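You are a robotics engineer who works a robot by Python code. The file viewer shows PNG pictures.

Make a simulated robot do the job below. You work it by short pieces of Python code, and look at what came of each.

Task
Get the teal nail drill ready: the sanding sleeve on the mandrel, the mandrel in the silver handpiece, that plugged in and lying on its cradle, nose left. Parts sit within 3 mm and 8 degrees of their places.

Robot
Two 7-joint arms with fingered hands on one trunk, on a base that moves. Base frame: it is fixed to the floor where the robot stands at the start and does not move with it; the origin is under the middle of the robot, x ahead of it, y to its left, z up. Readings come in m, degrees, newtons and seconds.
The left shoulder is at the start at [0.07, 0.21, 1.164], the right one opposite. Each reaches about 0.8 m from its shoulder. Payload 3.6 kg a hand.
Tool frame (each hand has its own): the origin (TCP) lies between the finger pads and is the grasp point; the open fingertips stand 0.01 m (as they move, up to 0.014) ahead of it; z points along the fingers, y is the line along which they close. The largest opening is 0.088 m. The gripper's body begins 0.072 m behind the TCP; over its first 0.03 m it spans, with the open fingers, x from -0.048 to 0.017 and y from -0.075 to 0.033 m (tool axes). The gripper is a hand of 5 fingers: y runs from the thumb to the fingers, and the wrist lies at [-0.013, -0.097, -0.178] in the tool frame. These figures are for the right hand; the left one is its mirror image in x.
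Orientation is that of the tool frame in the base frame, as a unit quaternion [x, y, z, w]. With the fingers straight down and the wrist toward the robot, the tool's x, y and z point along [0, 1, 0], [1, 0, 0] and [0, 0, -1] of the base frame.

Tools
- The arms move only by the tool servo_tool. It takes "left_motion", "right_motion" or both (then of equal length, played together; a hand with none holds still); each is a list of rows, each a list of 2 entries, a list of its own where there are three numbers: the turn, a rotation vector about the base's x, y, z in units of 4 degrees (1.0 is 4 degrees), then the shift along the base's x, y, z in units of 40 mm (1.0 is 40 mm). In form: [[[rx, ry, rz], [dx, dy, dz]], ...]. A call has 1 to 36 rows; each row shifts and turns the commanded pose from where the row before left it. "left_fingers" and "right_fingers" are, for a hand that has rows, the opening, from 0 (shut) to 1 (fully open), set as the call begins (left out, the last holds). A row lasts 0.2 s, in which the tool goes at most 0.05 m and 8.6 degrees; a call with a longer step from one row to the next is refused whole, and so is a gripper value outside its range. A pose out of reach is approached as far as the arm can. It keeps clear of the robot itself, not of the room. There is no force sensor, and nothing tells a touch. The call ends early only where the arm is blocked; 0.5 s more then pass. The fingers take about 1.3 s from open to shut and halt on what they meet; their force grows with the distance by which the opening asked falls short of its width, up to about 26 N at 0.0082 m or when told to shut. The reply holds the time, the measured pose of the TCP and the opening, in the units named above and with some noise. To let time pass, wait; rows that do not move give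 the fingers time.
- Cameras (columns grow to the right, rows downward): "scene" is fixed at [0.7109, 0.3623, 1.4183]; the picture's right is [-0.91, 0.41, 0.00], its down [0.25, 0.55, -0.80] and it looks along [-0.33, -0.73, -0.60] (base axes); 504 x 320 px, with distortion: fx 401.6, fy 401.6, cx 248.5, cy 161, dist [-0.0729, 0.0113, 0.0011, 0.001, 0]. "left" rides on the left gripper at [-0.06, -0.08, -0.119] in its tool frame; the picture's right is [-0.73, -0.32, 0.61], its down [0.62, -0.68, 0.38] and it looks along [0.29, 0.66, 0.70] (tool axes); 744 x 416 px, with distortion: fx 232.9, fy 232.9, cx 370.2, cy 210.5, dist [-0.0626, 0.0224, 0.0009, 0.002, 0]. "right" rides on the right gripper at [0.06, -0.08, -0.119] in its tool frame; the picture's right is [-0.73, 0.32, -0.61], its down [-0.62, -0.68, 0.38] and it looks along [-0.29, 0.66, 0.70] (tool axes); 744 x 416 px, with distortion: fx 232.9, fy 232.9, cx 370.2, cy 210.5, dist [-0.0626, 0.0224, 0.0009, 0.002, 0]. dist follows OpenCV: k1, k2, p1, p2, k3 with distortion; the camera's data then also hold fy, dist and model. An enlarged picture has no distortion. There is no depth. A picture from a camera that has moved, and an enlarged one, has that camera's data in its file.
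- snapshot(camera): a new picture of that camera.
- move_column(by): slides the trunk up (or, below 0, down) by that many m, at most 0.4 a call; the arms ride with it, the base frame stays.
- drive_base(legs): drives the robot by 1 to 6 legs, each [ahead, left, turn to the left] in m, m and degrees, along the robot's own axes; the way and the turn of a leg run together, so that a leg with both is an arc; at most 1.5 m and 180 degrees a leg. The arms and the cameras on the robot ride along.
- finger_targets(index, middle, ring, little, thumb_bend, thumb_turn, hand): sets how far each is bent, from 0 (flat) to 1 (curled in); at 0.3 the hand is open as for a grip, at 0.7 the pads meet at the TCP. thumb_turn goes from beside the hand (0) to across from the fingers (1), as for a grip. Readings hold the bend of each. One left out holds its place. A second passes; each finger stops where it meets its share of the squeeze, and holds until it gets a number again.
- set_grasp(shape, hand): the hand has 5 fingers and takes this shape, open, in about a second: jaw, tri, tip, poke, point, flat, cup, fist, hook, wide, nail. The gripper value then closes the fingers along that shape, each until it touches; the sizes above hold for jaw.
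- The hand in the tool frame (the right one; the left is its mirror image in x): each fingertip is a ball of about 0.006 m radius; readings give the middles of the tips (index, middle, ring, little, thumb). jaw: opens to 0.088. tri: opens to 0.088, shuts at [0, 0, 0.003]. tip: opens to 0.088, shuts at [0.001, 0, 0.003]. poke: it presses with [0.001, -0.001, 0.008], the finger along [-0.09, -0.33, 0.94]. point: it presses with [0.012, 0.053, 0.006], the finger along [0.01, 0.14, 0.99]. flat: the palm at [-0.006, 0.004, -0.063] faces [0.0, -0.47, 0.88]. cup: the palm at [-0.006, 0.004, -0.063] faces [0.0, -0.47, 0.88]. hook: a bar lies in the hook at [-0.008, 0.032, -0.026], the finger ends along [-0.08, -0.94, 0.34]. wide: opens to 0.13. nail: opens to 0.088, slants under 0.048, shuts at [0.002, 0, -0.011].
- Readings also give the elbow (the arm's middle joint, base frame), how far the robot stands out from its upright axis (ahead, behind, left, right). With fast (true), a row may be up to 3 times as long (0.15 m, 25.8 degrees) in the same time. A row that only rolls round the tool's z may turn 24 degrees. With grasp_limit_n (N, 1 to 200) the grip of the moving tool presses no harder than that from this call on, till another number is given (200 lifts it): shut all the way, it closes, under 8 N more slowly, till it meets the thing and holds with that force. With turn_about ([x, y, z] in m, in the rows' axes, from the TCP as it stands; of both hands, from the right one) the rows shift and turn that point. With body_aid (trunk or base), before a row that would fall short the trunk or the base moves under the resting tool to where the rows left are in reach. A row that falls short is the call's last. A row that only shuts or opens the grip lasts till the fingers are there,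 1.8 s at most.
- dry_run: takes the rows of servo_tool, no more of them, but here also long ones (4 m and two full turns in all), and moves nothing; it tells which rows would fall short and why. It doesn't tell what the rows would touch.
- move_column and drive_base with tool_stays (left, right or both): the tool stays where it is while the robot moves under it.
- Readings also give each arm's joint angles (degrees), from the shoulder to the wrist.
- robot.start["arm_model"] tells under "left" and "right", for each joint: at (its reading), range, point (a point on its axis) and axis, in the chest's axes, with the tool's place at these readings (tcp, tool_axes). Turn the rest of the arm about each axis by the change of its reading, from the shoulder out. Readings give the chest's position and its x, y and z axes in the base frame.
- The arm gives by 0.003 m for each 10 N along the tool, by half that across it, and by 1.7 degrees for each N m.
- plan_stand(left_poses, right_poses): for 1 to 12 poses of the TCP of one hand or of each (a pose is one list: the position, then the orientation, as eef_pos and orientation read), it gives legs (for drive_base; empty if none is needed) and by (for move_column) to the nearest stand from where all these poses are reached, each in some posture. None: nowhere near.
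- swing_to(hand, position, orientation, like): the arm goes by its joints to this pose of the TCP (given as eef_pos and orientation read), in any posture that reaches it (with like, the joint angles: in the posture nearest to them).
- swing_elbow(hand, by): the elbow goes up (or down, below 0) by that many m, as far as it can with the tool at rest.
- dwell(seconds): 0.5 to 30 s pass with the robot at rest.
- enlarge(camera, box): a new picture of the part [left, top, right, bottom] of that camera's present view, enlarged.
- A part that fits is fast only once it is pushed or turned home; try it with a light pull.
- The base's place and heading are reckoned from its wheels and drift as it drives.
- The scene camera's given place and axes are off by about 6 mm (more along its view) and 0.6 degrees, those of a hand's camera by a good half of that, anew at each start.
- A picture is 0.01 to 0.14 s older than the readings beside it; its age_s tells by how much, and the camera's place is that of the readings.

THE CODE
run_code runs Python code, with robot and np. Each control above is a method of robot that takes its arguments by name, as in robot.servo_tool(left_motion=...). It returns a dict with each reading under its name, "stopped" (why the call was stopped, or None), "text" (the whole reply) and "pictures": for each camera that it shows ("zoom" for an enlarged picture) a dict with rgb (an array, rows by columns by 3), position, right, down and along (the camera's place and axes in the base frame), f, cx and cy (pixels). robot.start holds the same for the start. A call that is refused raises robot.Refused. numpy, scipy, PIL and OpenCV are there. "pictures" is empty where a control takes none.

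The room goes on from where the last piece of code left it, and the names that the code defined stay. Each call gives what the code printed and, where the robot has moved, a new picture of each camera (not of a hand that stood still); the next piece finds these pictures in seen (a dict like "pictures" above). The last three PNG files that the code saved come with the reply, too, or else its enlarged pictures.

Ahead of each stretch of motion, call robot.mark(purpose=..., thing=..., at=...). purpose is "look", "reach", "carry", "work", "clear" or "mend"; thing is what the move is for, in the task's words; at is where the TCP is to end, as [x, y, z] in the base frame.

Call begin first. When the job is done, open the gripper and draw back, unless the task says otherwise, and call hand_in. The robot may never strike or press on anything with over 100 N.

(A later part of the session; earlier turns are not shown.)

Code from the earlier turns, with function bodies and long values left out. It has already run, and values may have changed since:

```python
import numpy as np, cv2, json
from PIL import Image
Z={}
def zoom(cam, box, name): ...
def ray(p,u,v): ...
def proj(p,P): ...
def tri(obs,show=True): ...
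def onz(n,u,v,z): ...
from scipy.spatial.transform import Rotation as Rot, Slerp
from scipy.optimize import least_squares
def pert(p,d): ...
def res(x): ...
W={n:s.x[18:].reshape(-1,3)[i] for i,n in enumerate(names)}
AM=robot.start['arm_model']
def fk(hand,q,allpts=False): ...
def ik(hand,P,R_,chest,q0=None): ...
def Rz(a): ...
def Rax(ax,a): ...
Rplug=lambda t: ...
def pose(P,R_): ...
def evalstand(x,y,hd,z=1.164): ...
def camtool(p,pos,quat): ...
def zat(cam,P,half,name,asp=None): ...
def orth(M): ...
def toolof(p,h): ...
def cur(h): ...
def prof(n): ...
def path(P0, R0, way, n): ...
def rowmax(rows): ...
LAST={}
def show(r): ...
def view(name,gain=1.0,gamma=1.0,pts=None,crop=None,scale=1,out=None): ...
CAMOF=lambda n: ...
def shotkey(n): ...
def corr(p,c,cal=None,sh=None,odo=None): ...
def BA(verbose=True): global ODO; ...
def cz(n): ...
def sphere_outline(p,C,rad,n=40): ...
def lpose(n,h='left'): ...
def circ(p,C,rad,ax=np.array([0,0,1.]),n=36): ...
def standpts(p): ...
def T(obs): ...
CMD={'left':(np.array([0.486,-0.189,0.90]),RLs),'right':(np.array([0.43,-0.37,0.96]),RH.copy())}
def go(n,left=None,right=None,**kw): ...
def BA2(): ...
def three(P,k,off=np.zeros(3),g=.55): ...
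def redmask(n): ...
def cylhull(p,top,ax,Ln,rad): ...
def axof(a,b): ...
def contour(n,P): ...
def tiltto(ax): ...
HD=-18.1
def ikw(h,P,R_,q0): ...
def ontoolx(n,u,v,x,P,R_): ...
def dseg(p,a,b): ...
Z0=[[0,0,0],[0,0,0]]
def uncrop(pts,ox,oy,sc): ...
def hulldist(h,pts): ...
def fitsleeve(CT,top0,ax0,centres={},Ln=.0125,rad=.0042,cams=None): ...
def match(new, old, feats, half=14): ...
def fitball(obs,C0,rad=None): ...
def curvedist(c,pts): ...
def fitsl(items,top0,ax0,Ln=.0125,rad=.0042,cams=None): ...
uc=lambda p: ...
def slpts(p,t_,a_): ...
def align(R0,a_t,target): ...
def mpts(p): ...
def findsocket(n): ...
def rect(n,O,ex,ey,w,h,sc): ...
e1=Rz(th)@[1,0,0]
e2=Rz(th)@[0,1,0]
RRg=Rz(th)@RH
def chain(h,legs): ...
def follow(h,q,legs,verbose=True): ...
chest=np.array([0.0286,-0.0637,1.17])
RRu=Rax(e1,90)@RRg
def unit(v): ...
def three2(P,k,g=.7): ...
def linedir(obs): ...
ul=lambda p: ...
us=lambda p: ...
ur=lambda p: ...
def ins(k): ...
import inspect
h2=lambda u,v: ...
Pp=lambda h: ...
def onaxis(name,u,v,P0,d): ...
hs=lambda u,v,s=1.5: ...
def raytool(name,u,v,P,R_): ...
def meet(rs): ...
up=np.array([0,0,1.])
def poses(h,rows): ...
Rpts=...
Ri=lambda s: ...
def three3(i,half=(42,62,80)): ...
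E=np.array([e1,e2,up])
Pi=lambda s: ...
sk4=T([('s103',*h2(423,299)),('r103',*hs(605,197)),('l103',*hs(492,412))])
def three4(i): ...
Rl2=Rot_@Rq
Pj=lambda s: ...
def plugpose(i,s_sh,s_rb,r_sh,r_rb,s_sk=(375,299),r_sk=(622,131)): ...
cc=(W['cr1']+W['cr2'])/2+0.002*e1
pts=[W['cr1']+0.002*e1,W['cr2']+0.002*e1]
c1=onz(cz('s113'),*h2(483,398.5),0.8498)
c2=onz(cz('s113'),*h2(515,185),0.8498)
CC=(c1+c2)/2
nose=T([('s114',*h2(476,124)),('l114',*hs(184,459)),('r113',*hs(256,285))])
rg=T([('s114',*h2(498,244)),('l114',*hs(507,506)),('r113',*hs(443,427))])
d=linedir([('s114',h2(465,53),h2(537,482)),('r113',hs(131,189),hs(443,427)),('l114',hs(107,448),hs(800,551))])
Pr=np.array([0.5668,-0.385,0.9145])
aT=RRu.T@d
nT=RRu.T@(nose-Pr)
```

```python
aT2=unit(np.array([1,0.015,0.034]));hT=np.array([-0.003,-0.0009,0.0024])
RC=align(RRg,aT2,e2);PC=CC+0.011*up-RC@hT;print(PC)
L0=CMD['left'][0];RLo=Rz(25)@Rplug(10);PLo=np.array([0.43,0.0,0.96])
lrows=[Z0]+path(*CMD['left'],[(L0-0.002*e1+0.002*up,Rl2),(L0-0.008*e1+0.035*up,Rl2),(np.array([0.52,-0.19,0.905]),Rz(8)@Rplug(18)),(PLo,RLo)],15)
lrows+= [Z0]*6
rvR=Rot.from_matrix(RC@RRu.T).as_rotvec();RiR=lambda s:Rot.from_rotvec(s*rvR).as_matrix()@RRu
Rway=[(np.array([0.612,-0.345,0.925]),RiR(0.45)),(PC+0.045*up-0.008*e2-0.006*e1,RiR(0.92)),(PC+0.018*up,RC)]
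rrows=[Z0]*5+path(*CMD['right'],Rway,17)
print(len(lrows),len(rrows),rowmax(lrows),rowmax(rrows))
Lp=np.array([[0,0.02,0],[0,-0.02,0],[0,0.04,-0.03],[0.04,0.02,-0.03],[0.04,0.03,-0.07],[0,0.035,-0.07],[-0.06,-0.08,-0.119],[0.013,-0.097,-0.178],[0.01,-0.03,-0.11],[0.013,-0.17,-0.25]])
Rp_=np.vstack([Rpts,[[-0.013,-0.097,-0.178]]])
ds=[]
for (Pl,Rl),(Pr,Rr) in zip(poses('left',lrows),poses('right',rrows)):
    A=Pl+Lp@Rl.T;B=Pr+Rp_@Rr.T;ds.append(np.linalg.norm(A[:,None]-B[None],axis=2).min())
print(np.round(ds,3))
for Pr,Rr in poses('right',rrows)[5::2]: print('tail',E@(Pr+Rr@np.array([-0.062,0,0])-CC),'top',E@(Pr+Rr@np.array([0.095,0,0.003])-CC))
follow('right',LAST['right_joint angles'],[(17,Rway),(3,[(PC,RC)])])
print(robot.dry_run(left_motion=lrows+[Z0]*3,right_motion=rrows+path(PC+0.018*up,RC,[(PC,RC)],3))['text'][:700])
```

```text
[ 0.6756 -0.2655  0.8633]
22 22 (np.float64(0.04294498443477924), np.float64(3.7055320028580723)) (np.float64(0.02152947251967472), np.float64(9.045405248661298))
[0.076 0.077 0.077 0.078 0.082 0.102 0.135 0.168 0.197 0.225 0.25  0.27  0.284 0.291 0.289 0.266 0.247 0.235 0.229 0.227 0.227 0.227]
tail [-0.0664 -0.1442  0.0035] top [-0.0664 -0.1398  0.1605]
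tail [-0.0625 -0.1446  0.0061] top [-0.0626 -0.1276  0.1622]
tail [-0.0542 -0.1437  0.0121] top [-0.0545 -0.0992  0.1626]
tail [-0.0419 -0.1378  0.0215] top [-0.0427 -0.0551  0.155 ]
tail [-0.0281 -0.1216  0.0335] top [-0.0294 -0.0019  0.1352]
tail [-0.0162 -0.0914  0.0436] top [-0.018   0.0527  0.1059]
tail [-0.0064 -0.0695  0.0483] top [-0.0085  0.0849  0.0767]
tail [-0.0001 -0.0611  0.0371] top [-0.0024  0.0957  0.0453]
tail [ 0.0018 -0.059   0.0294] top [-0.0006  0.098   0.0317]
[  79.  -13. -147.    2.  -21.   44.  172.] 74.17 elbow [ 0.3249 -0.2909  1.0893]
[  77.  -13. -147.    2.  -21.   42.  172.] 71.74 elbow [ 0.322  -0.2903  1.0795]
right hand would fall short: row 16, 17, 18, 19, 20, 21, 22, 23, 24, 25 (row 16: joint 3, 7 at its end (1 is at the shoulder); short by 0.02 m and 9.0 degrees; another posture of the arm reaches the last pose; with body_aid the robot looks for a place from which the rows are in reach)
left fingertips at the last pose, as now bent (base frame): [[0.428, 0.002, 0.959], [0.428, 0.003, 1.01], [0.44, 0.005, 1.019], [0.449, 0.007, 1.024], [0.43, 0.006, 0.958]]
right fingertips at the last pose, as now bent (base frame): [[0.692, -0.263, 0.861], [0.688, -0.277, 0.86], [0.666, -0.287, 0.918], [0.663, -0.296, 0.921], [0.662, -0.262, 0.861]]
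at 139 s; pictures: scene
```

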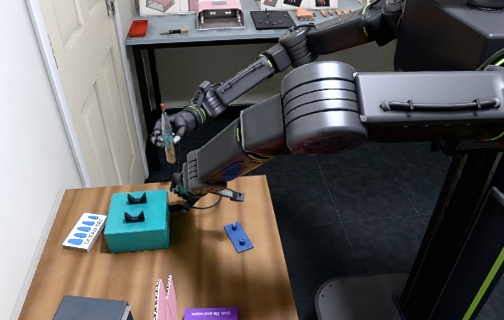

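```python
print(AM['right']['range'],chest,HD)
chest=np.array(LAST['chest position'])
def track(h,q,rows,every=2):
    m=AM[h];lo,hi=np.array(m['range']).T;q=np.array(q,float)
    for i,(P,R_) in enumerate(poses(h,rows)):
        Pl,Rl=Rz(-HD)@(P-chest),Rz(-HD)@R_;q0=q.copy()
        def f(x):
            p,r=fk(h,x);return np.r_[(p-Pl)*1000,Rot.from_matrix(r@Rl.T).as_rotvec()*200,(x-q0)*0.02]
        s=least_squares(f,np.clip(q,lo+.01,hi-.01),bounds=(lo,hi));q=s.x
        if i%every==0 or i==len(rows)-1: print(i,np.round(q),round(np.linalg.norm(s.fun[:6]),2),'elbow',(Rz(HD)@fk(h,q,True)[2][3]+chest).round(2))
track('right',LAST['right_joint angles'],path(*CMD['right'],Rway,18))
rng=np.random.default_rng(0);lo,hi=np.array(AM['right']['range']).T
Pl,Rl=Rz(-HD)@(PC-chest),Rz(-HD)@RC
sol=[]
for k in range(60):
    q0=rng.uniform(lo,hi)
    def f(x):
        p,r=fk('right',x);return np.r_[(p-Pl)*1000,Rot.from_matrix(r@Rl.T).as_rotvec()*200]
    s=least_squares(f,q0,bounds=(lo,hi))
    if s.cost<0.01: sol.append(np.round(s.x))
for s in sorted(sol,key=lambda x:x[2]): print(s)
```

```text
[[-66.0, 170.0], [-23.0, 147.0], [-147.0, 147.0], [2.0, 144.0], [-164.0, 164.0], [-81.0, 81.0], [-172.0, 172.0]] [ 0.0286 -0.0637  1.17  ] -18.1
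0 [ 52.  44. -76.  69.  13.  35. 140.] 0.0 elbow [ 0.15 -0.53  1.02]
2 [ 55.  45. -78.  71.  11.  31. 142.] 0.0 elbow [ 0.15 -0.53  1.03]
4 [ 63.  46. -86.  74.   6.  24. 146.] 0.0 elbow [ 0.16 -0.54  1.06]
6 [  79.   44. -104.   78.   -1.   13.  154.] 0.01 elbow [ 0.19 -0.54  1.11]
8 [ 100.   32. -130.   80.    1.    4.  163.] 0.01 elbow [ 0.24 -0.51  1.19]
10 [ 103.   21. -132.   76.   84.  -15.   79.] 0.14 elbow [ 0.28 -0.46  1.21]
12 [ 104.    9. -133.   69.   86.  -27.   77.] 0.0 elbow [ 0.31 -0.4   1.22]
14 [ 102.    2. -134.   60.   88.  -35.   72.] 0.0 elbow [ 0.32 -0.37  1.2 ]
16 [  98.   -2. -135.   55.   88.  -37.   70.] 0.0 elbow [ 0.33 -0.35  1.19]
17 [  98.   -3. -135.   54.   88.  -37.   69.] 0.0 elbow [ 0.33 -0.35  1.18]
[  99.   -8. -147.   52.   99.  -31.   69.]
[  99.   -8. -147.   52.   99.  -31.   69.]
[  99.   -7. -146.   52.   99.  -31.   69.]
[  95.   -3. -135.   52.  -93.   37. -110.]
[  94.   -2. -131.   52.  -97.   39. -110.]
[  89.    1. -119.   52.   72.  -44.   68.]
[  83.    4. -104.   52. -120.   51. -116.]
[  81.    4. -101.   52.   58.  -53.   63.]
[ 81.   4. -99.  52.  57. -53.  62.]
[  77.    5.  -92.   52. -129.   56. -120.]
[ 76.   5. -89.  52.  49. -57.  59.]
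[  76.    5.  -88.   52. -131.   57. -122.]
[  75.    5.  -87.   52. -133.   58. -122.]
[ 75.   5. -86.  52.  47. -58.  57.]
[ 73.   5. -83.  52.  45. -59.  56.]
[ 72.   4. -80.  52.  42. -60.  55.]
[ 71.   4. -78.  52.  41. -61.  54.]
[ 71.   4. -77.  52.  40. -61.  54.]
[  68.    3.  -70.   52. -145.   63. -129.]
[ 67.   3. -69.  52.  34. -63.  51.]
[ 65.   2. -65.  52.  31. -64.  49.]
[ 64.   1. -61.  52.  28. -65.  47.]
[ 53.  -9. -29.  52.   2. -70.  30.]
[ 50. -22.  -2.  52. -20. -67.  16.]
[  49.  -23.   -1.   52.  159.   67. -165.]
[  49.  -23.   -0.   52.  159.   67. -165.]
[ 50. -23.   0.  52. -22. -67.  14.]
at 139 s; pictures: none, as the robot has not moved
```

```python
def fkw(h,q):
    p,r=fk(h,q);return Rz(HD)@p+chest,Rz(HD)@r
q0=np.array(LAST['right_joint angles'],float);print(fkw('right',q0)[0],CMD['right'][0])
Ph=PC+0.018*up
def ikq3(P,R_,q3,seed):
    Pl,Rl=Rz(-HD)@(P-chest),Rz(-HD)@R_
    def f(x):
        p,r=fk('right',x);return np.r_[(p-Pl)*1000,Rot.from_matrix(r@Rl.T).as_rotvec()*200,(x[2]-q3)*0.1]
    return least_squares(f,seed,bounds=(lo,hi)).x
for q3 in(-70,-90,-110):
    qg=ikq3(Ph,RC,q3,np.array([75,5,-88,52,48,-57,58.]));print('goal',qg.round())
    for s in np.linspace(0,1,7):
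        P,R_=fkw('right',q0+s*(qg-q0));print('  ',round(s,2),(E@(P-CC)).round(3),'axis',(E@R_[:,0]).round(2),'z',(E@R_[:,2]).round(2))
```

```text
[ 0.566  -0.3829  0.9209] [ 0.566  -0.3846  0.915 ]
goal [ 69.   4. -70.  54.  36. -65.  51.]
   0.0 [-0.067 -0.142  0.071] axis [-0.01  0.    1.  ] z [ 0.  1. -0.]
   0.17 [-0.012 -0.115  0.064] axis [-0.08  0.21  0.97] z [ 0.19  0.96 -0.2 ]
   0.33 [ 0.029 -0.09   0.054] axis [-0.06  0.45  0.89] z [ 0.32  0.86 -0.41]
   0.5 [ 0.052 -0.066  0.044] axis [0.   0.66 0.75] z [ 0.36  0.7  -0.62]
   0.67 [ 0.054 -0.042  0.034] axis [0.06 0.84 0.54] z [ 0.31  0.5  -0.81]
   0.83 [ 0.037 -0.019  0.029] axis [0.07 0.95 0.29] z [ 0.18  0.28 -0.94]
   1.0 [0.001 0.003 0.032] axis [-0.01  1.    0.03] z [-0.    0.03 -1.  ]
goal [ 79.   6. -90.  54.  51. -58.  59.]
   0.0 [-0.067 -0.142  0.071] axis [-0.01  0.    1.  ] z [ 0.  1. -0.]
   0.17 [-0.016 -0.111  0.061] axis [-0.05  0.19  0.98] z [ 0.16  0.97 -0.18]
   0.33 [ 0.02  -0.081  0.049] axis [-0.03  0.41  0.91] z [ 0.26  0.88 -0.39]
   0.5 [ 0.041 -0.054  0.037] axis [0.02 0.62 0.78] z [ 0.29  0.74 -0.6 ]
   0.67 [ 0.043 -0.03   0.027] axis [0.06 0.81 0.58] z [ 0.24  0.55 -0.8 ]
   0.83 [ 0.029 -0.01   0.025] axis [0.06 0.95 0.32] z [ 0.14  0.31 -0.94]
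   1.0 [0.001 0.003 0.032] axis [-0.01  1.    0.03] z [-0.    0.03 -1.  ]
goal [  88.    4. -110.   54.   67.  -50.   65.]
   0.0 [-0.067 -0.142  0.071] axis [-0.01  0.    1.  ] z [ 0.  1. -0.]
   0.17 [-0.022 -0.102  0.059] axis [-0.02  0.16  0.99] z [ 0.13  0.98 -0.16]
   0.33 [ 0.009 -0.064  0.045] axis [0.   0.37 0.93] z [ 0.2   0.91 -0.36]
   0.5 [ 0.026 -0.032  0.031] axis [0.04 0.59 0.81] z [ 0.21  0.79 -0.58]
   0.67 [ 0.029 -0.009  0.021] axis [0.05 0.79 0.61] z [ 0.17  0.59 -0.79]
   0.83 [0.019 0.002 0.02 ] axis [0.04 0.94 0.34] z [ 0.09  0.33 -0.94]
   1.0 [0.001 0.003 0.032] axis [-0.01  1.    0.03] z [-0.    0.03 -1.  ]
at 139 s; pictures: none, as the robot has not moved
```

```python
def mk(lean,roll,n=18):
    Rg=Rax(e2,-roll)@RC;Pg=CC+0.011*up-Rg@hT
    rv=Rot.from_matrix(Rg@RRu.T).as_rotvec()
    def Rs(s):
        R_=Rot.from_rotvec(s*rv).as_matrix()@RRu
        return R_@Rax(np.array([1.,0,0]),-lean*np.sin(np.pi*s))
    def Ps(s):
        a=CMD['right'][0];b=Pg+0.018*up
        return a+(b-a)*s+0.03*np.sin(np.pi*s**1.4)*up+0.012*np.sin(np.pi*s)*e1
    way=[(Ps(s),Rs(s)) for s in np.linspace(0,1,9)[1:]]
    return way,path(*CMD['right'],way,n),Pg,Rg
w,_,_,_=mk(20,0);print((E@w[3][1][:,2]).round(2))
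for lean,roll in[(10,0),(20,0),(30,0),(15,12),(25,12)]:
    way,rows,Pg,Rg=mk(lean,roll,20)
    print(lean,roll,np.round(rowmax(rows),3),robot.dry_run(right_motion=rows+path(Pg+0.018*up,Rg,[(Pg,Rg)],3))['text'].split('\n')[0][:260])
```

```text
[ 0.34  0.68 -0.65]
10 0 [0.015 7.892] every row is in reach
20 0 [0.016 8.542] every row is in reach
30 0 [0.018 9.496] every row is in reach
15 12 [0.015 8.228] right hand would fall short: row 16, 17, 18, 21, 22, 23 (row 16: the arm would meet the other arm; short by 0.005 m and 3.0 degrees; the last pose is in reach with the trunk moved by -0.05 m; with body_aid the robot looks for a place from which the rows are in
25 12 [0.016 9.036] right hand would fall short: row 15, 16, 17, 18, 19, 20, 21, 22, 23 (row 15: the arm would meet the other arm; short by 0.006 m and 3.0 degrees; the last pose is in reach with the trunk moved by -0.05 m; with body_aid the robot looks for a place from which the
at 139 s; pictures: scene
```

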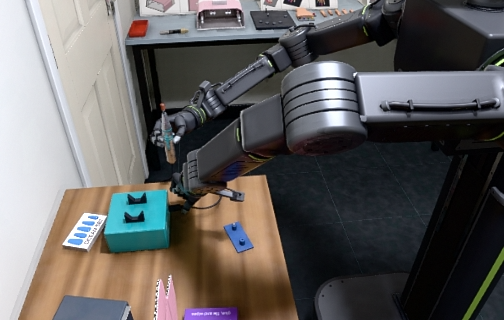

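```python
way,rr_,Pg,Rg=mk(20,0,21)
rrows=[Z0]*5+rr_
lrows=[Z0]+path(*CMD['left'],[(L0-0.002*e1+0.002*up,Rl2),(L0-0.008*e1+0.035*up,Rl2),(np.array([0.52,-0.19,0.905]),Rz(8)@Rplug(18)),(PLo,RLo)],17)
lrows+=[Z0]*(len(rrows)-len(lrows))
print(rowmax(lrows),rowmax(rrows))
ds=[];low=[]
for (Pl,Rl),(Pr,Rr) in zip(poses('left',lrows),poses('right',rrows)):
    A=Pl+Lp@Rl.T;B=Pr+Rp_@Rr.T;ds.append(np.linalg.norm(A[:,None]-B[None],axis=2).min())
    t_=E@(Pr+Rr@np.array([-0.062,0,0])-CC);low.append(t_.round(3))
print(np.round(ds,3));print(np.array(low[5::2]))
print([ (E@(P-L0)).round(3) for P,_ in poses('left',lrows)[:6]])
tx=robot.dry_run(left_motion=lrows,right_motion=rrows)['text'].split('\n')[0];print(tx)
assert tx.startswith('every row') and min(ds)>0.07
robot.mark(purpose='carry',thing='silver handpiece',at=list(map(float,PC+0.018*up)))
r=robot.servo_tool(left_motion=lrows,right_motion=rrows,left_fingers=0.4);show(r)
CMD['left']=poses('left',lrows)[-1];CMD['right']=poses('right',rrows)[-1]
zat('scene',CC+0.02*up,60,'s115');zat('right',CC+0.02*up+0.03*e2,190,'r115')
view('s115',1.3,0.7,scale=2);view('r115',1.3,0.7,scale=1.5)
```

```text
(np.float64(0.03901889562755138), np.float64(3.2715586741588973)) (np.float64(0.015108012254033493), np.float64(8.097193639830172))
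[0.076 0.077 0.077 0.078 0.079 0.088 0.11  0.139 0.167 0.193 0.219 0.243 0.263 0.279 0.276 0.27  0.261 0.25  0.24  0.234 0.23  0.228 0.227 0.227 0.227 0.227]
[[-0.066 -0.144  0.003]
 [-0.063 -0.142  0.003]
 [-0.056 -0.139  0.005]
 [-0.045 -0.133  0.01 ]
 [-0.031 -0.123  0.021]
 [-0.017 -0.11   0.034]
 [-0.008 -0.094  0.041]
 [-0.003 -0.079  0.038]
 [-0.    -0.068  0.034]
 [ 0.001 -0.061  0.03 ]
 [ 0.002 -0.059  0.029]]
[array([0., 0., 0.]), array([-0.002,  0.   ,  0.001]), array([-0.004, -0.   ,  0.007]), array([-0.006, -0.   ,  0.021]), array([-0.009,  0.   ,  0.038]), array([-0.019,  0.007,  0.055])]
every row is in reach
stopped None t 146.9
left [0.4319, 0.0023, 0.9606] [0.994, 0.061, 0.087, -0.005] gap 0.0341 q [134.5, 76.4, -143.0, 143.7, 77.5, -39.7, 0.7] 
   tips [[0.0002, 0.0243, 0.0046], [0.007, -0.0031, -0.0401], [0.0215, -0.0063, -0.0456], [0.0299, -0.0071, -0.0522], [0.0005, -0.0239, 0.0034]] [0.53, 0.93, 0.95, 0.96, 0.54, 1.0]
right [0.6769, -0.2654, 0.8807] [0.805, 0.594, 0.012, -0.009] gap 0.0162 q [89.0, 3.6, -111.7, 54.0, 67.9, -49.3, 65.8] 
   tips [[0.0075, 0.0141, 0.0027], [-0.0082, 0.0127, 0.0032], [-0.0206, -0.0033, -0.055], [-0.0311, -0.0042, -0.059], [0.0014, -0.0146, 0.0023]] [0.63, 0.63, 1.0, 1.0, 0.62, 1.0]
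chest [0.0291, -0.062, 1.1616]
at 147 s; pictures: scene, right, left, r115.png, s115v.png, r115v.png
```

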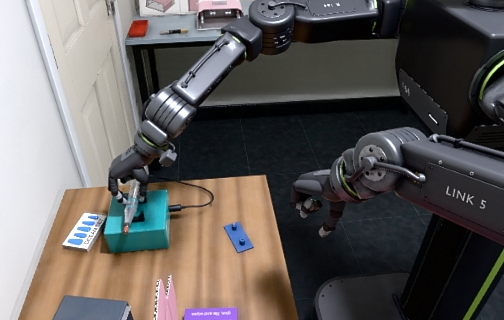

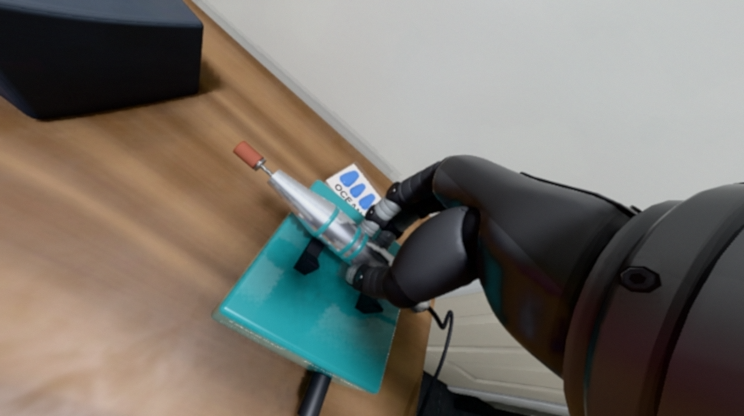

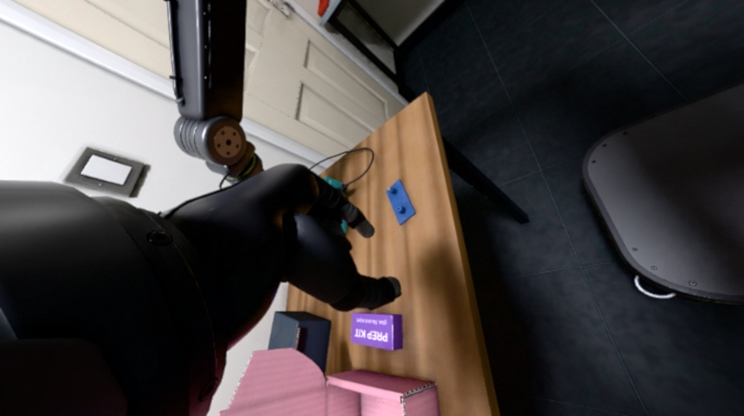

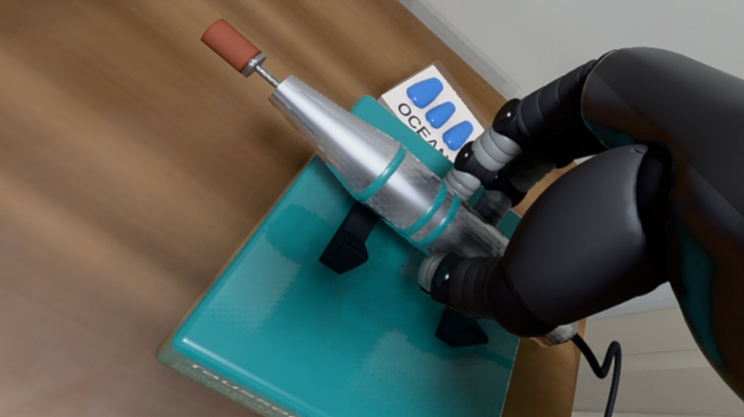

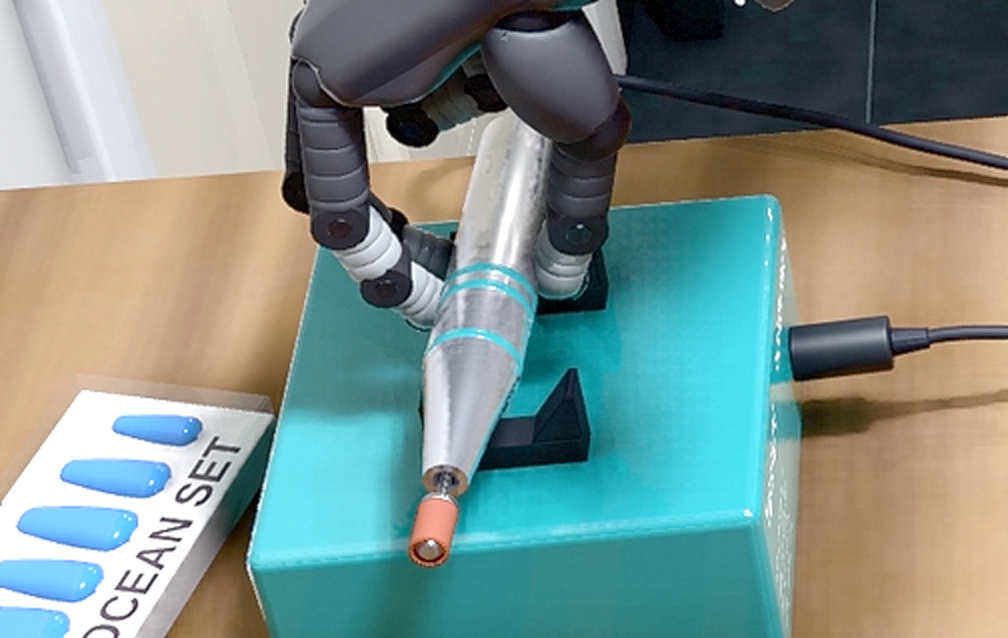

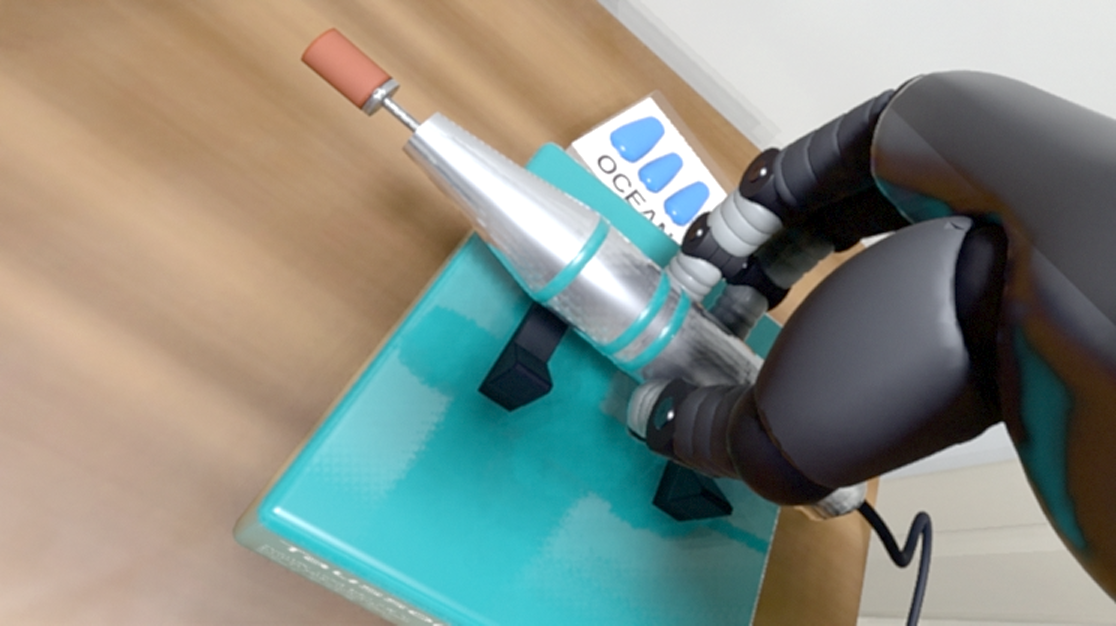

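```python
nose=T([('s115',*h2(445,479)),('r115',*hs(422,131))]);rg=T([('s115',*h2(474,359)),('r115',*hs(571,262))]);tp=T([('s115',*h2(429,551)),('r115',*hs(320,46))])
d=linedir([('s115',h2(429,551),h2(510,170)),('r115',hs(320,46),hs(571,262))]);d=d*np.sign(d@e2);print(E@d,E@unit(tp-rg))
mid=nose-0.075*unit(d+unit(tp-rg));print('mid',E@(mid-CC)*1000,'nose',E@(nose-CC)*1000)
# near horn of the front rest, to tie the two cameras
hn=T([('s115',*h2(572,380)),('r115',*hs(495,398))]);print(E@(hn-CC)*1000)
```

```text
Traceback (most recent call last):
  File "code19", line 2, in T
    def T(obs): return tri([(cz(n),u,v) for n,u,v in obs])
                             ~~^^^
  File "code16", line 47, in cz
    def cz(n): return corr(Z[n],n[0],None,SH.get(shotkey(n)),ODO if n in FIRST else None)
                      ~~~~^^^^^^^^^^^^^^^^^^^^^^^^^^^^^^^^^^^^^^^^^^^^^^^^^^^^^^^^^^^^^^^
  File "code16", line 16, in corr
    h=CAMOF(c);P,R_=toolof(p,h)
                    ~~~~~~^^^^^
  File "code13", line 11, in toolof
    R_=orth(np.array([p['right'],p['down'],p['along']]).T)@RC[h].T
                                                           ~~^^^
IndexError: only integers, slices (`:`), ellipsis (`...`), numpy.newaxis (`None`) and integer or boolean arrays are valid indices
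at 147 s; pictures: none, as the robot has not moved
```

```python
import linecache
RCr=RC.copy()
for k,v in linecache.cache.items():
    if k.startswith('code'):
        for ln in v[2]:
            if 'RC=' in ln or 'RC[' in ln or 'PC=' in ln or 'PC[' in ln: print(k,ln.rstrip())
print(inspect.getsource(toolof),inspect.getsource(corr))
```

```text
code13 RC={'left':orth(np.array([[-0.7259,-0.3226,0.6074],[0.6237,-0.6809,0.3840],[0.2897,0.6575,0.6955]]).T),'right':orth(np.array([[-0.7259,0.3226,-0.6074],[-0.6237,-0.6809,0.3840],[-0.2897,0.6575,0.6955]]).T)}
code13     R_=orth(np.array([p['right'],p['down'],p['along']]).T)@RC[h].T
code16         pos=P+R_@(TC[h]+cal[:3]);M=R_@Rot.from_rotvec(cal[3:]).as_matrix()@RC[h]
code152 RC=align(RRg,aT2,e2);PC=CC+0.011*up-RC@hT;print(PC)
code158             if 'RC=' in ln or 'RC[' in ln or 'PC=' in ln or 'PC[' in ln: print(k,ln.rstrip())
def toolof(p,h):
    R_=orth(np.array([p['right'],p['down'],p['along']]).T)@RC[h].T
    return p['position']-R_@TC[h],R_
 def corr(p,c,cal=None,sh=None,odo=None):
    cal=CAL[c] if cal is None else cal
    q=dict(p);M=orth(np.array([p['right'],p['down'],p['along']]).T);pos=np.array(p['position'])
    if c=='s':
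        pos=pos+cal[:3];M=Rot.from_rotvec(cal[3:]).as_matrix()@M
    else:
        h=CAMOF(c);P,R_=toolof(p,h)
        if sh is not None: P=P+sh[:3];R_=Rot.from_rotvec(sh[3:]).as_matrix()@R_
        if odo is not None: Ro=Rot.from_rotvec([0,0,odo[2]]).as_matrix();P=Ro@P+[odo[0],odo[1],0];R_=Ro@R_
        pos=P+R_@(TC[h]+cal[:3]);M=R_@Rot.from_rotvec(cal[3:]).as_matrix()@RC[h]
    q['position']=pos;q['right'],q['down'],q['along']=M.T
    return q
at 147 s; pictures: none, as the robot has not moved
```

```python
RC={'left':orth(np.array([[-0.7259,-0.3226,0.6074],[0.6237,-0.6809,0.3840],[0.2897,0.6575,0.6955]]).T),'right':orth(np.array([[-0.7259,0.3226,-0.6074],[-0.6237,-0.6809,0.3840],[-0.2897,0.6575,0.6955]]).T)}
nose=T([('s115',*h2(445,479)),('r115',*hs(422,131))]);rg=T([('s115',*h2(474,359)),('r115',*hs(571,262))]);tp=T([('s115',*h2(429,551)),('r115',*hs(320,46))])
d=linedir([('s115',h2(429,551),h2(510,170)),('r115',hs(320,46),hs(571,262))]);d=d*np.sign(d@e2);print(E@d,E@unit(tp-rg))
mid=nose-0.075*unit(d+unit(tp-rg));print('mid',E@(mid-CC)*1000,'nose',E@(nose-CC)*1000)
hn=T([('s115',*h2(572,380)),('r115',*hs(495,398))]);print(E@(hn-CC)*1000)
print(cur('right')[0],CMD['right'][0])
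view('r115',1.6,0.6,scale=1.5,pts=[proj(cz('r115'),c1),proj(cz('r115'),c1-0.0063*e1+0.005*e2),proj(cz('r115'),c1-0.0063*e1-0.005*e2)])
```

```text
[ 0.6992 -0.1963  0.8845] res mm [np.float64(0.1), np.float64(0.1)]
[ 0.6854 -0.2321  0.884 ] res mm [np.float64(0.6), np.float64(0.6)]
[ 0.7064 -0.1751  0.8855] res mm [np.float64(0.1), np.float64(0.1)]
dir [0.2867 0.9496 0.127 ] res deg [-0. -0.]
[-0.019   0.9917  0.127 ] [0.0404 0.9989 0.0248]
mid [ 1.2055  1.2412 29.0006] nose [ 2.0088 76.0197 34.7035]
[ 0.6624 -0.2302  0.8684] res mm [np.float64(3.8), np.float64(3.8)]
[-22.5534  32.4485  18.5948]
[ 0.6778 -0.2652  0.8809] [ 0.6756 -0.2655  0.8813]
at 147 s; pictures: r115v.png
```

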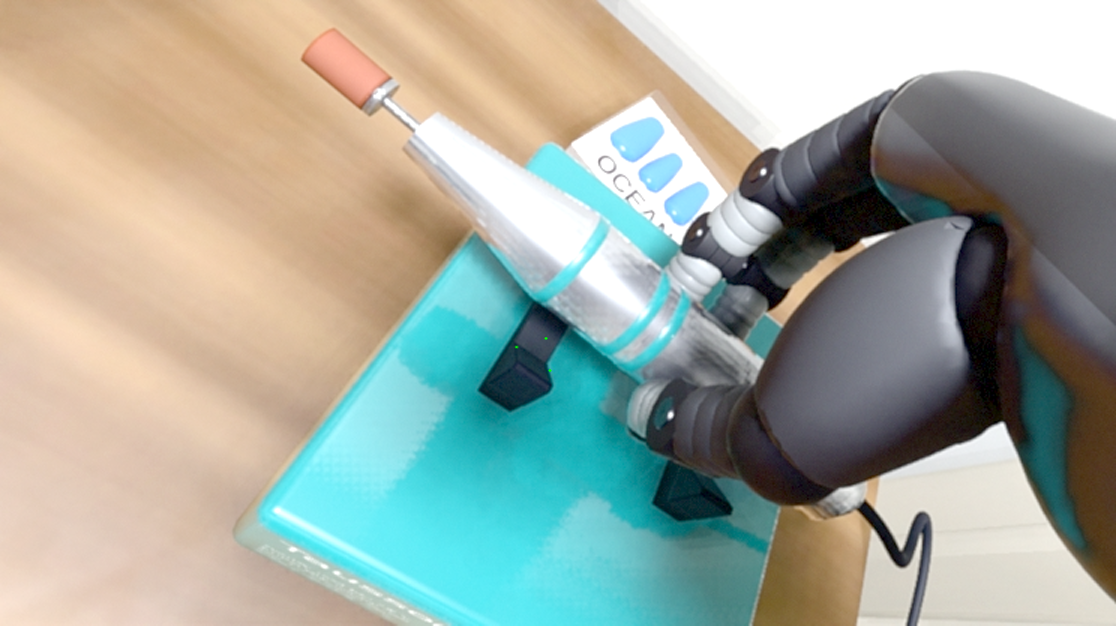

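```python
Pd=CMD['right'][0]-0.0195*up-0.0005*e1-0.0005*e2
robot.mark(purpose='carry',thing='silver handpiece',at=list(map(float,Pd)))
r=go(6,right=[(Pd,CMD['right'][1])])
zat('scene',CC+0.01*up,50,'s116');zat('right',CC+0.01*up+0.03*e2,190,'r116')
view('s116',1.3,0.7,scale=2);view('r116',1.3,0.7,scale=1.5);print(Pd,cur('right')[0])
```

```text
right max row [0.0053 0.    ]
stopped None t 148.4
left [0.4315, 0.0022, 0.9608] [0.994, 0.061, 0.087, -0.005] gap 0.0341 q [134.5, 76.3, -142.9, 143.7, 77.4, -39.7, 0.8] 
   tips [[0.0002, 0.0243, 0.0046], [0.007, -0.0031, -0.0401], [0.0215, -0.0063, -0.0456], [0.0299, -0.0071, -0.0522], [0.0005, -0.0239, 0.0034]] [0.53, 0.93, 0.95, 0.96, 0.54, 1.0]
right [0.6748, -0.2673, 0.8638] [0.805, 0.594, 0.012, -0.009] gap 0.0164 q [86.9, 3.1, -112.0, 52.5, 66.4, -47.9, 66.2] 
   tips [[0.0075, 0.0141, 0.0027], [-0.0082, 0.0127, 0.0032], [-0.0206, -0.0033, -0.055], [-0.0311, -0.0042, -0.059], [-0.0003, -0.0165, 0.0029]] [0.63, 0.64, 1.0, 1.0, 0.62, 1.0]
chest [0.0287, -0.062, 1.1617]
[ 0.675  -0.2658  0.8618] [ 0.6757 -0.2677  0.8621]
at 148 s; pictures: scene, right, r116.png, s116v.png, r116v.png
```

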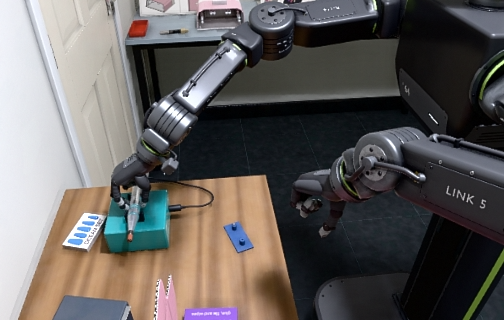

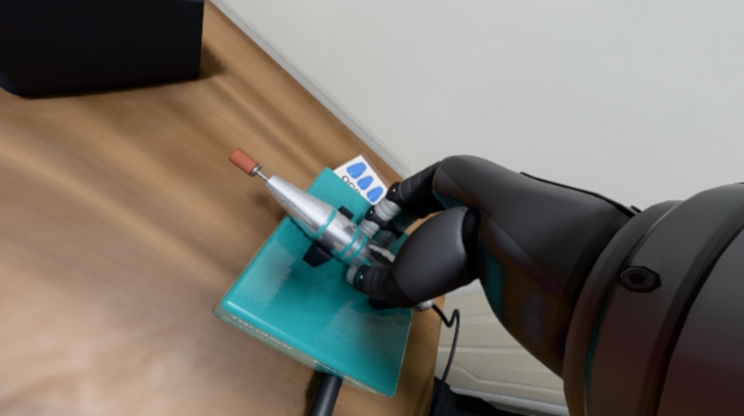

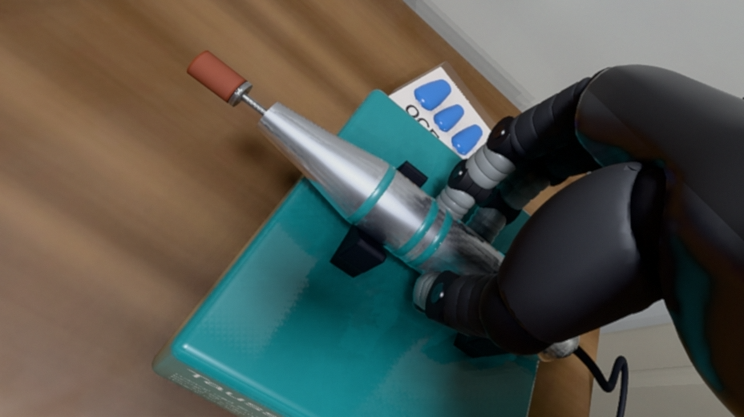

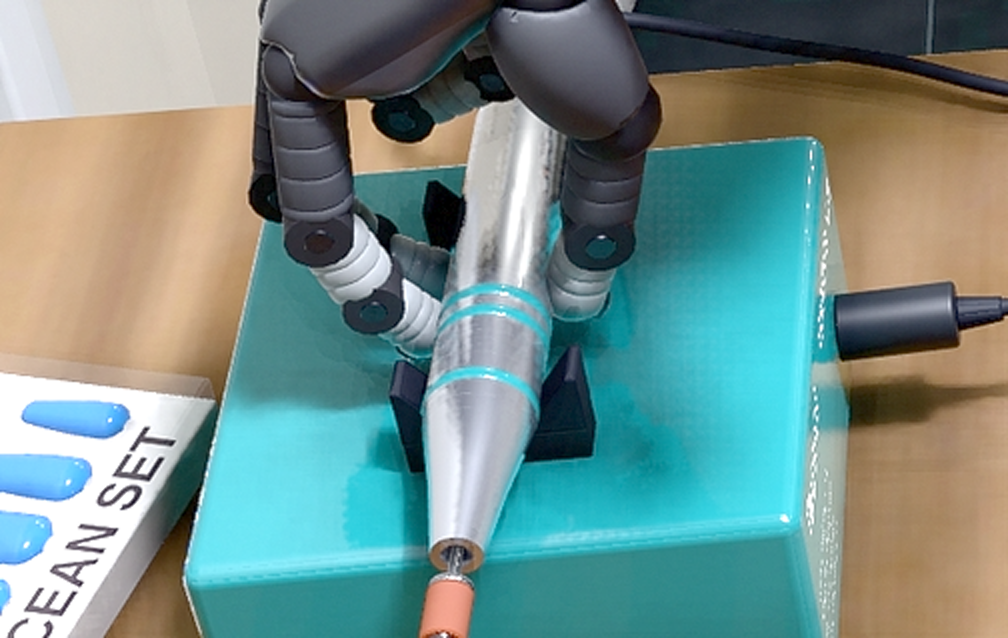

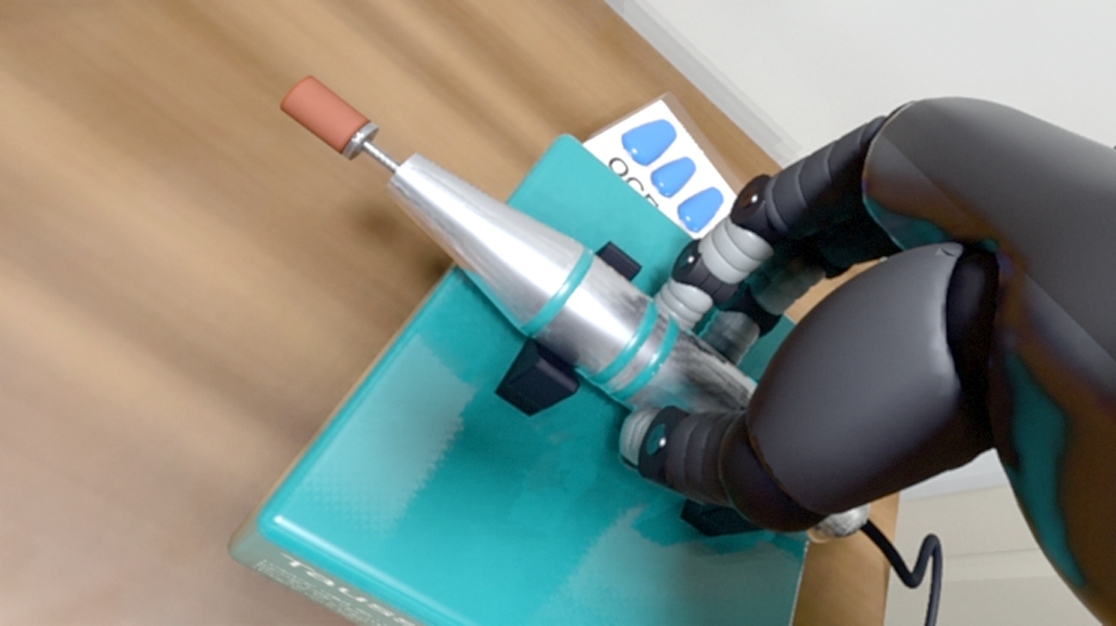

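```python
nose=T([('s116',*h2(456,554)),('r116',*hs(403,170))]);rg=T([('s116',*h2(483,402)),('r116',*hs(557,292))])
print('nose',E@(nose-CC)*1000,'ring',E@(rg-CC)*1000,E@unit(nose-rg))
hf=T([('s116',*h2(406,366)),('r116',*hs(625,254))]);print('far horn top',E@(hf-CC)*1000)
bc=T([('s116',*h2(786,520)),('r116',*hs(272,520))]);print('box corner',bc)
for n,s in(('s116',2),('r116',1.5)):
    view(n,1.3,0.7,scale=s,pts=[proj(cz(n),CC+0.011*up+k*e2) for k in(0.075,0.036,0.018,0.012,-0.059)])
```

```text
[ 0.6966 -0.1983  0.8608] res mm [np.float64(0.2), np.float64(0.2)]
[ 0.6836 -0.2347  0.8623] res mm [np.float64(0.6), np.float64(0.6)]
nose [ 0.2152 73.3151 11.026 ] ring [-0.9992 34.6828 12.4633] [ 0.0314  0.9988 -0.0372]
[ 0.6958 -0.2462  0.8671] res mm [np.float64(0.3), np.float64(0.3)]
far horn top [14.1947 27.5166 17.3   ]
[ 0.6346 -0.2022  0.8389] res mm [np.float64(0.3), np.float64(0.3)]
box corner [ 0.6346 -0.2022  0.8389]
at 148 s; pictures: s116v.png, r116v.png
```

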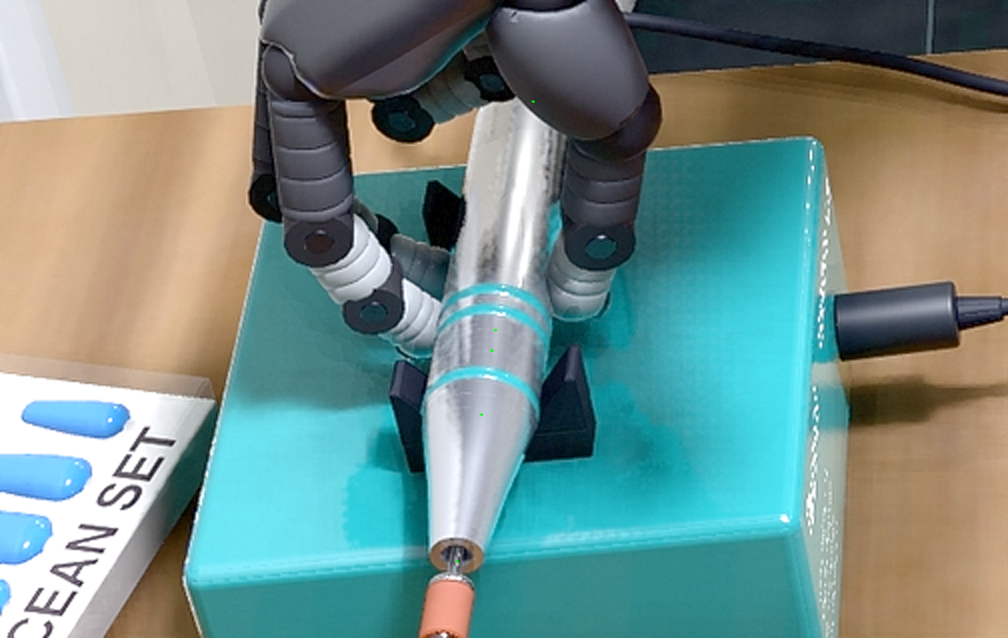

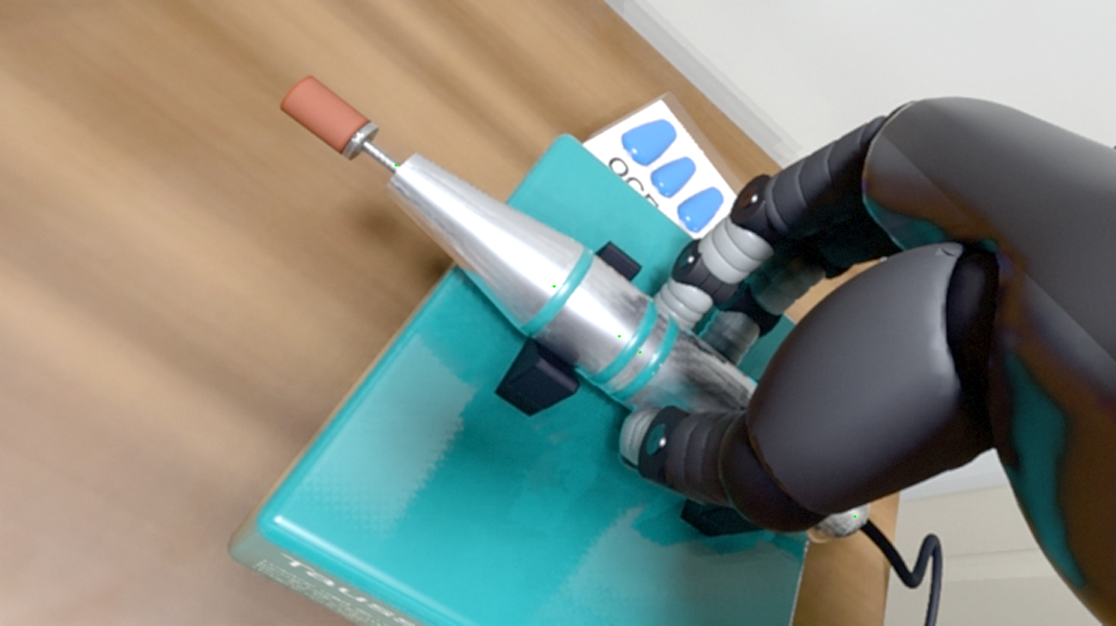

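```python
P0,R0=CMD['right'];Pend=np.array([0.55,-0.33,1.0])
rows=[Z0,Z0]+path(P0,R0,[(P0+0.03*up,R0),(P0+0.075*up-0.02*e1-0.005*e2,R0),(Pend,R0)],11)
print(rowmax(rows));tx=robot.dry_run(right_motion=rows)['text'].split('\n')[0];print(tx);assert tx.startswith('every row')
robot.mark(purpose='clear',thing='silver handpiece',at=list(map(float,Pend)))
r=robot.servo_tool(right_motion=rows,right_fingers=0.55);show(r);CMD['right']=(Pend,R0)
zat('scene',CC-0.03*e1+0.01*e2,70,'s117');zat('right',CC+0.01*up-0.02*e1,150,'r117')
view('s117',1.2,0.8,scale=2);view('r117',1.3,0.7,scale=1.5)
```

```text
(np.float64(0.0325854705071764), np.float64(0.0))
every row is in reach
stopped None t 152.7
left [0.43, 0.0009, 0.9609] [0.994, 0.061, 0.087, -0.005] gap 0.0341 q [132.4, 76.6, -141.0, 143.6, 77.1, -40.1, 0.7] 
   tips [[0.0002, 0.0243, 0.0046], [0.007, -0.0031, -0.0401], [0.0215, -0.0063, -0.0456], [0.0299, -0.0071, -0.0522], [0.0005, -0.0239, 0.0034]] [0.53, 0.93, 0.95, 0.96, 0.54, 1.0]
right [0.5512, -0.3321, 1.0005] [0.805, 0.594, 0.012, -0.008] gap 0.0479 q [109.5, 33.0, -112.2, 101.3, 67.4, -60.9, 76.9] 
   tips [[0.0089, 0.0303, 0.0028], [-0.0081, 0.0304, 0.003], [-0.0203, -0.0062, -0.0477], [-0.0304, -0.006, -0.0515], [0.0004, -0.0316, 0.0031]] [0.48, 0.48, 0.95, 0.96, 0.48, 1.0]
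chest [0.0275, -0.0627, 1.1616]
at 153 s; pictures: scene, right, r117.png, s117v.png, r117v.png
```

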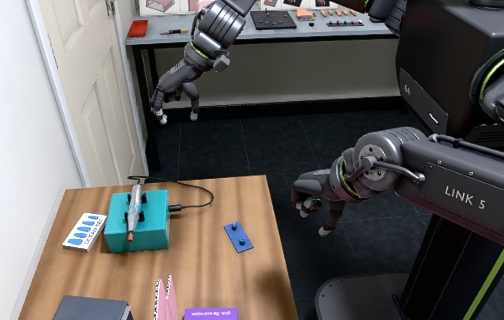

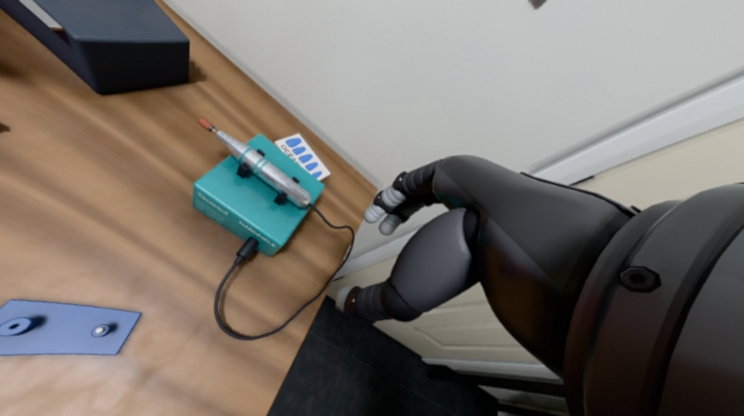

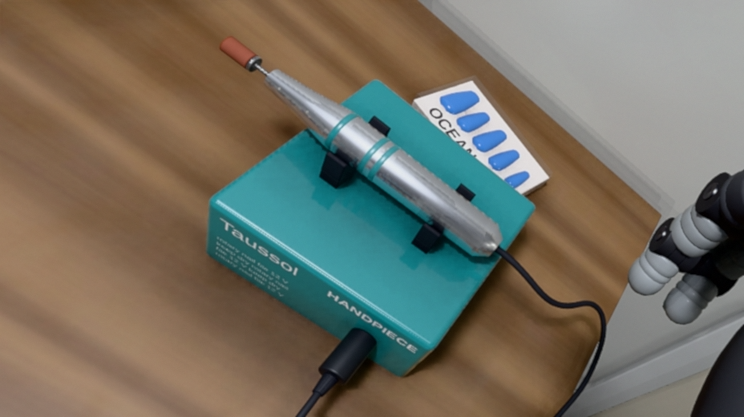

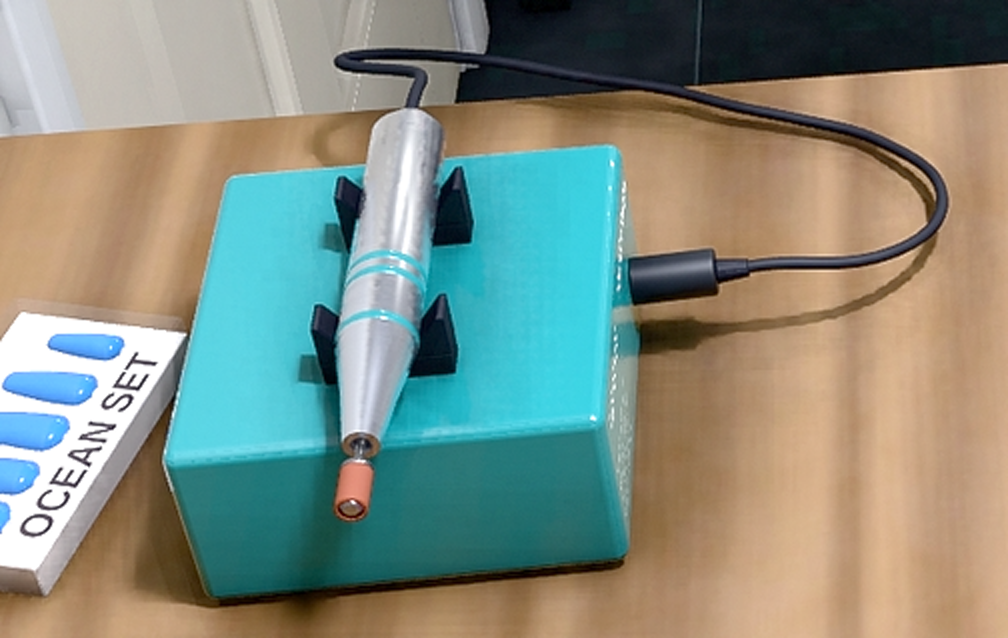

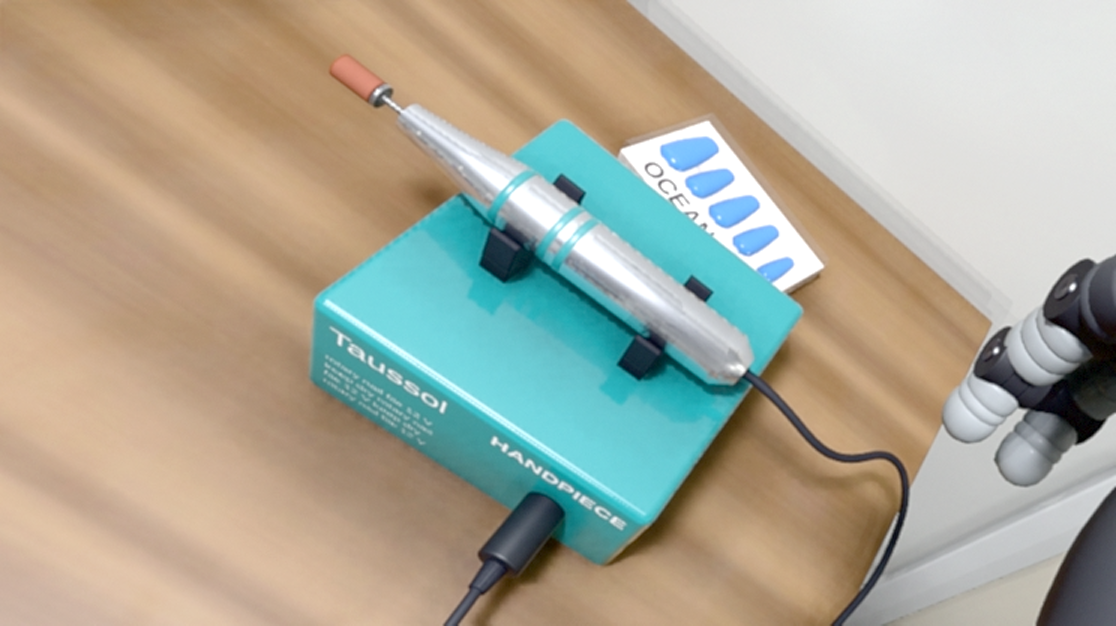

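```python
nose=T([('s117',*h2(361,444)),('r117',*hs(407,115))]);tail=T([('s117',*h2(411,116)),('r117',*hs(746,374))]);tp=T([('s117',*h2(351,505)),('r117',*hs(339,64))])
print('nose',E@(nose-CC)*1000,'tail',E@(tail-CC)*1000,'axis',E@unit(nose-tail),'top-nose',np.linalg.norm(tp-nose))
re_=T([('s117',*h2(748,266)),('r117',*hs(478,588))]);print('relief end',E@(re_-sk4)*1000)
robot.dwell(seconds=2)
zat('scene',CC-0.03*e1+0.01*e2,70,'s118')
print('change',np.abs(cv2.GaussianBlur(Z['s118']['rgb'].astype(float),(5,5),0)-cv2.GaussianBlur(Z['s117']['rgb'].astype(float),(5,5),0)).mean(2).max())
zat('right',nose+0.008*e2,62,'r118');zat('right',sk4-0.01*e1,62,'r119')
a=robot.start['pictures']['scene']['rgb'];b=robot.snapshot(camera='scene')['pictures']['scene']['rgb']
Image.fromarray(cv2.resize(np.hstack([a[150:,20:310],b[150:,20:310]]),None,fx=2.5,fy=2.5,interpolation=cv2.INTER_CUBIC)).save('cmp.png')
view('r118',1.2,0.8);view('r119',1.2,0.8)
```

```text
[ 0.6961 -0.1967  0.862 ] res mm [np.float64(0.1), np.float64(0.1)]
[ 0.656  -0.3234  0.8625] res mm [np.float64(0.3), np.float64(0.3)]
[ 0.7024 -0.1753  0.8627] res mm [np.float64(0.4), np.float64(0.4)]
nose [-0.7917 74.7185 12.1664] tail [ -0.0117 -58.2404  12.748 ] axis [-0.0059  1.     -0.0044] top-nose 0.022267072942382553
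[ 0.5724 -0.2722  0.8119] res mm [np.float64(0.6), np.float64(0.6)]
relief end [-35.24   -0.279   2.242]
change 3.0755208333333335
at 155 s; pictures: scene, cmp.png, r118v.png, r119v.png
```

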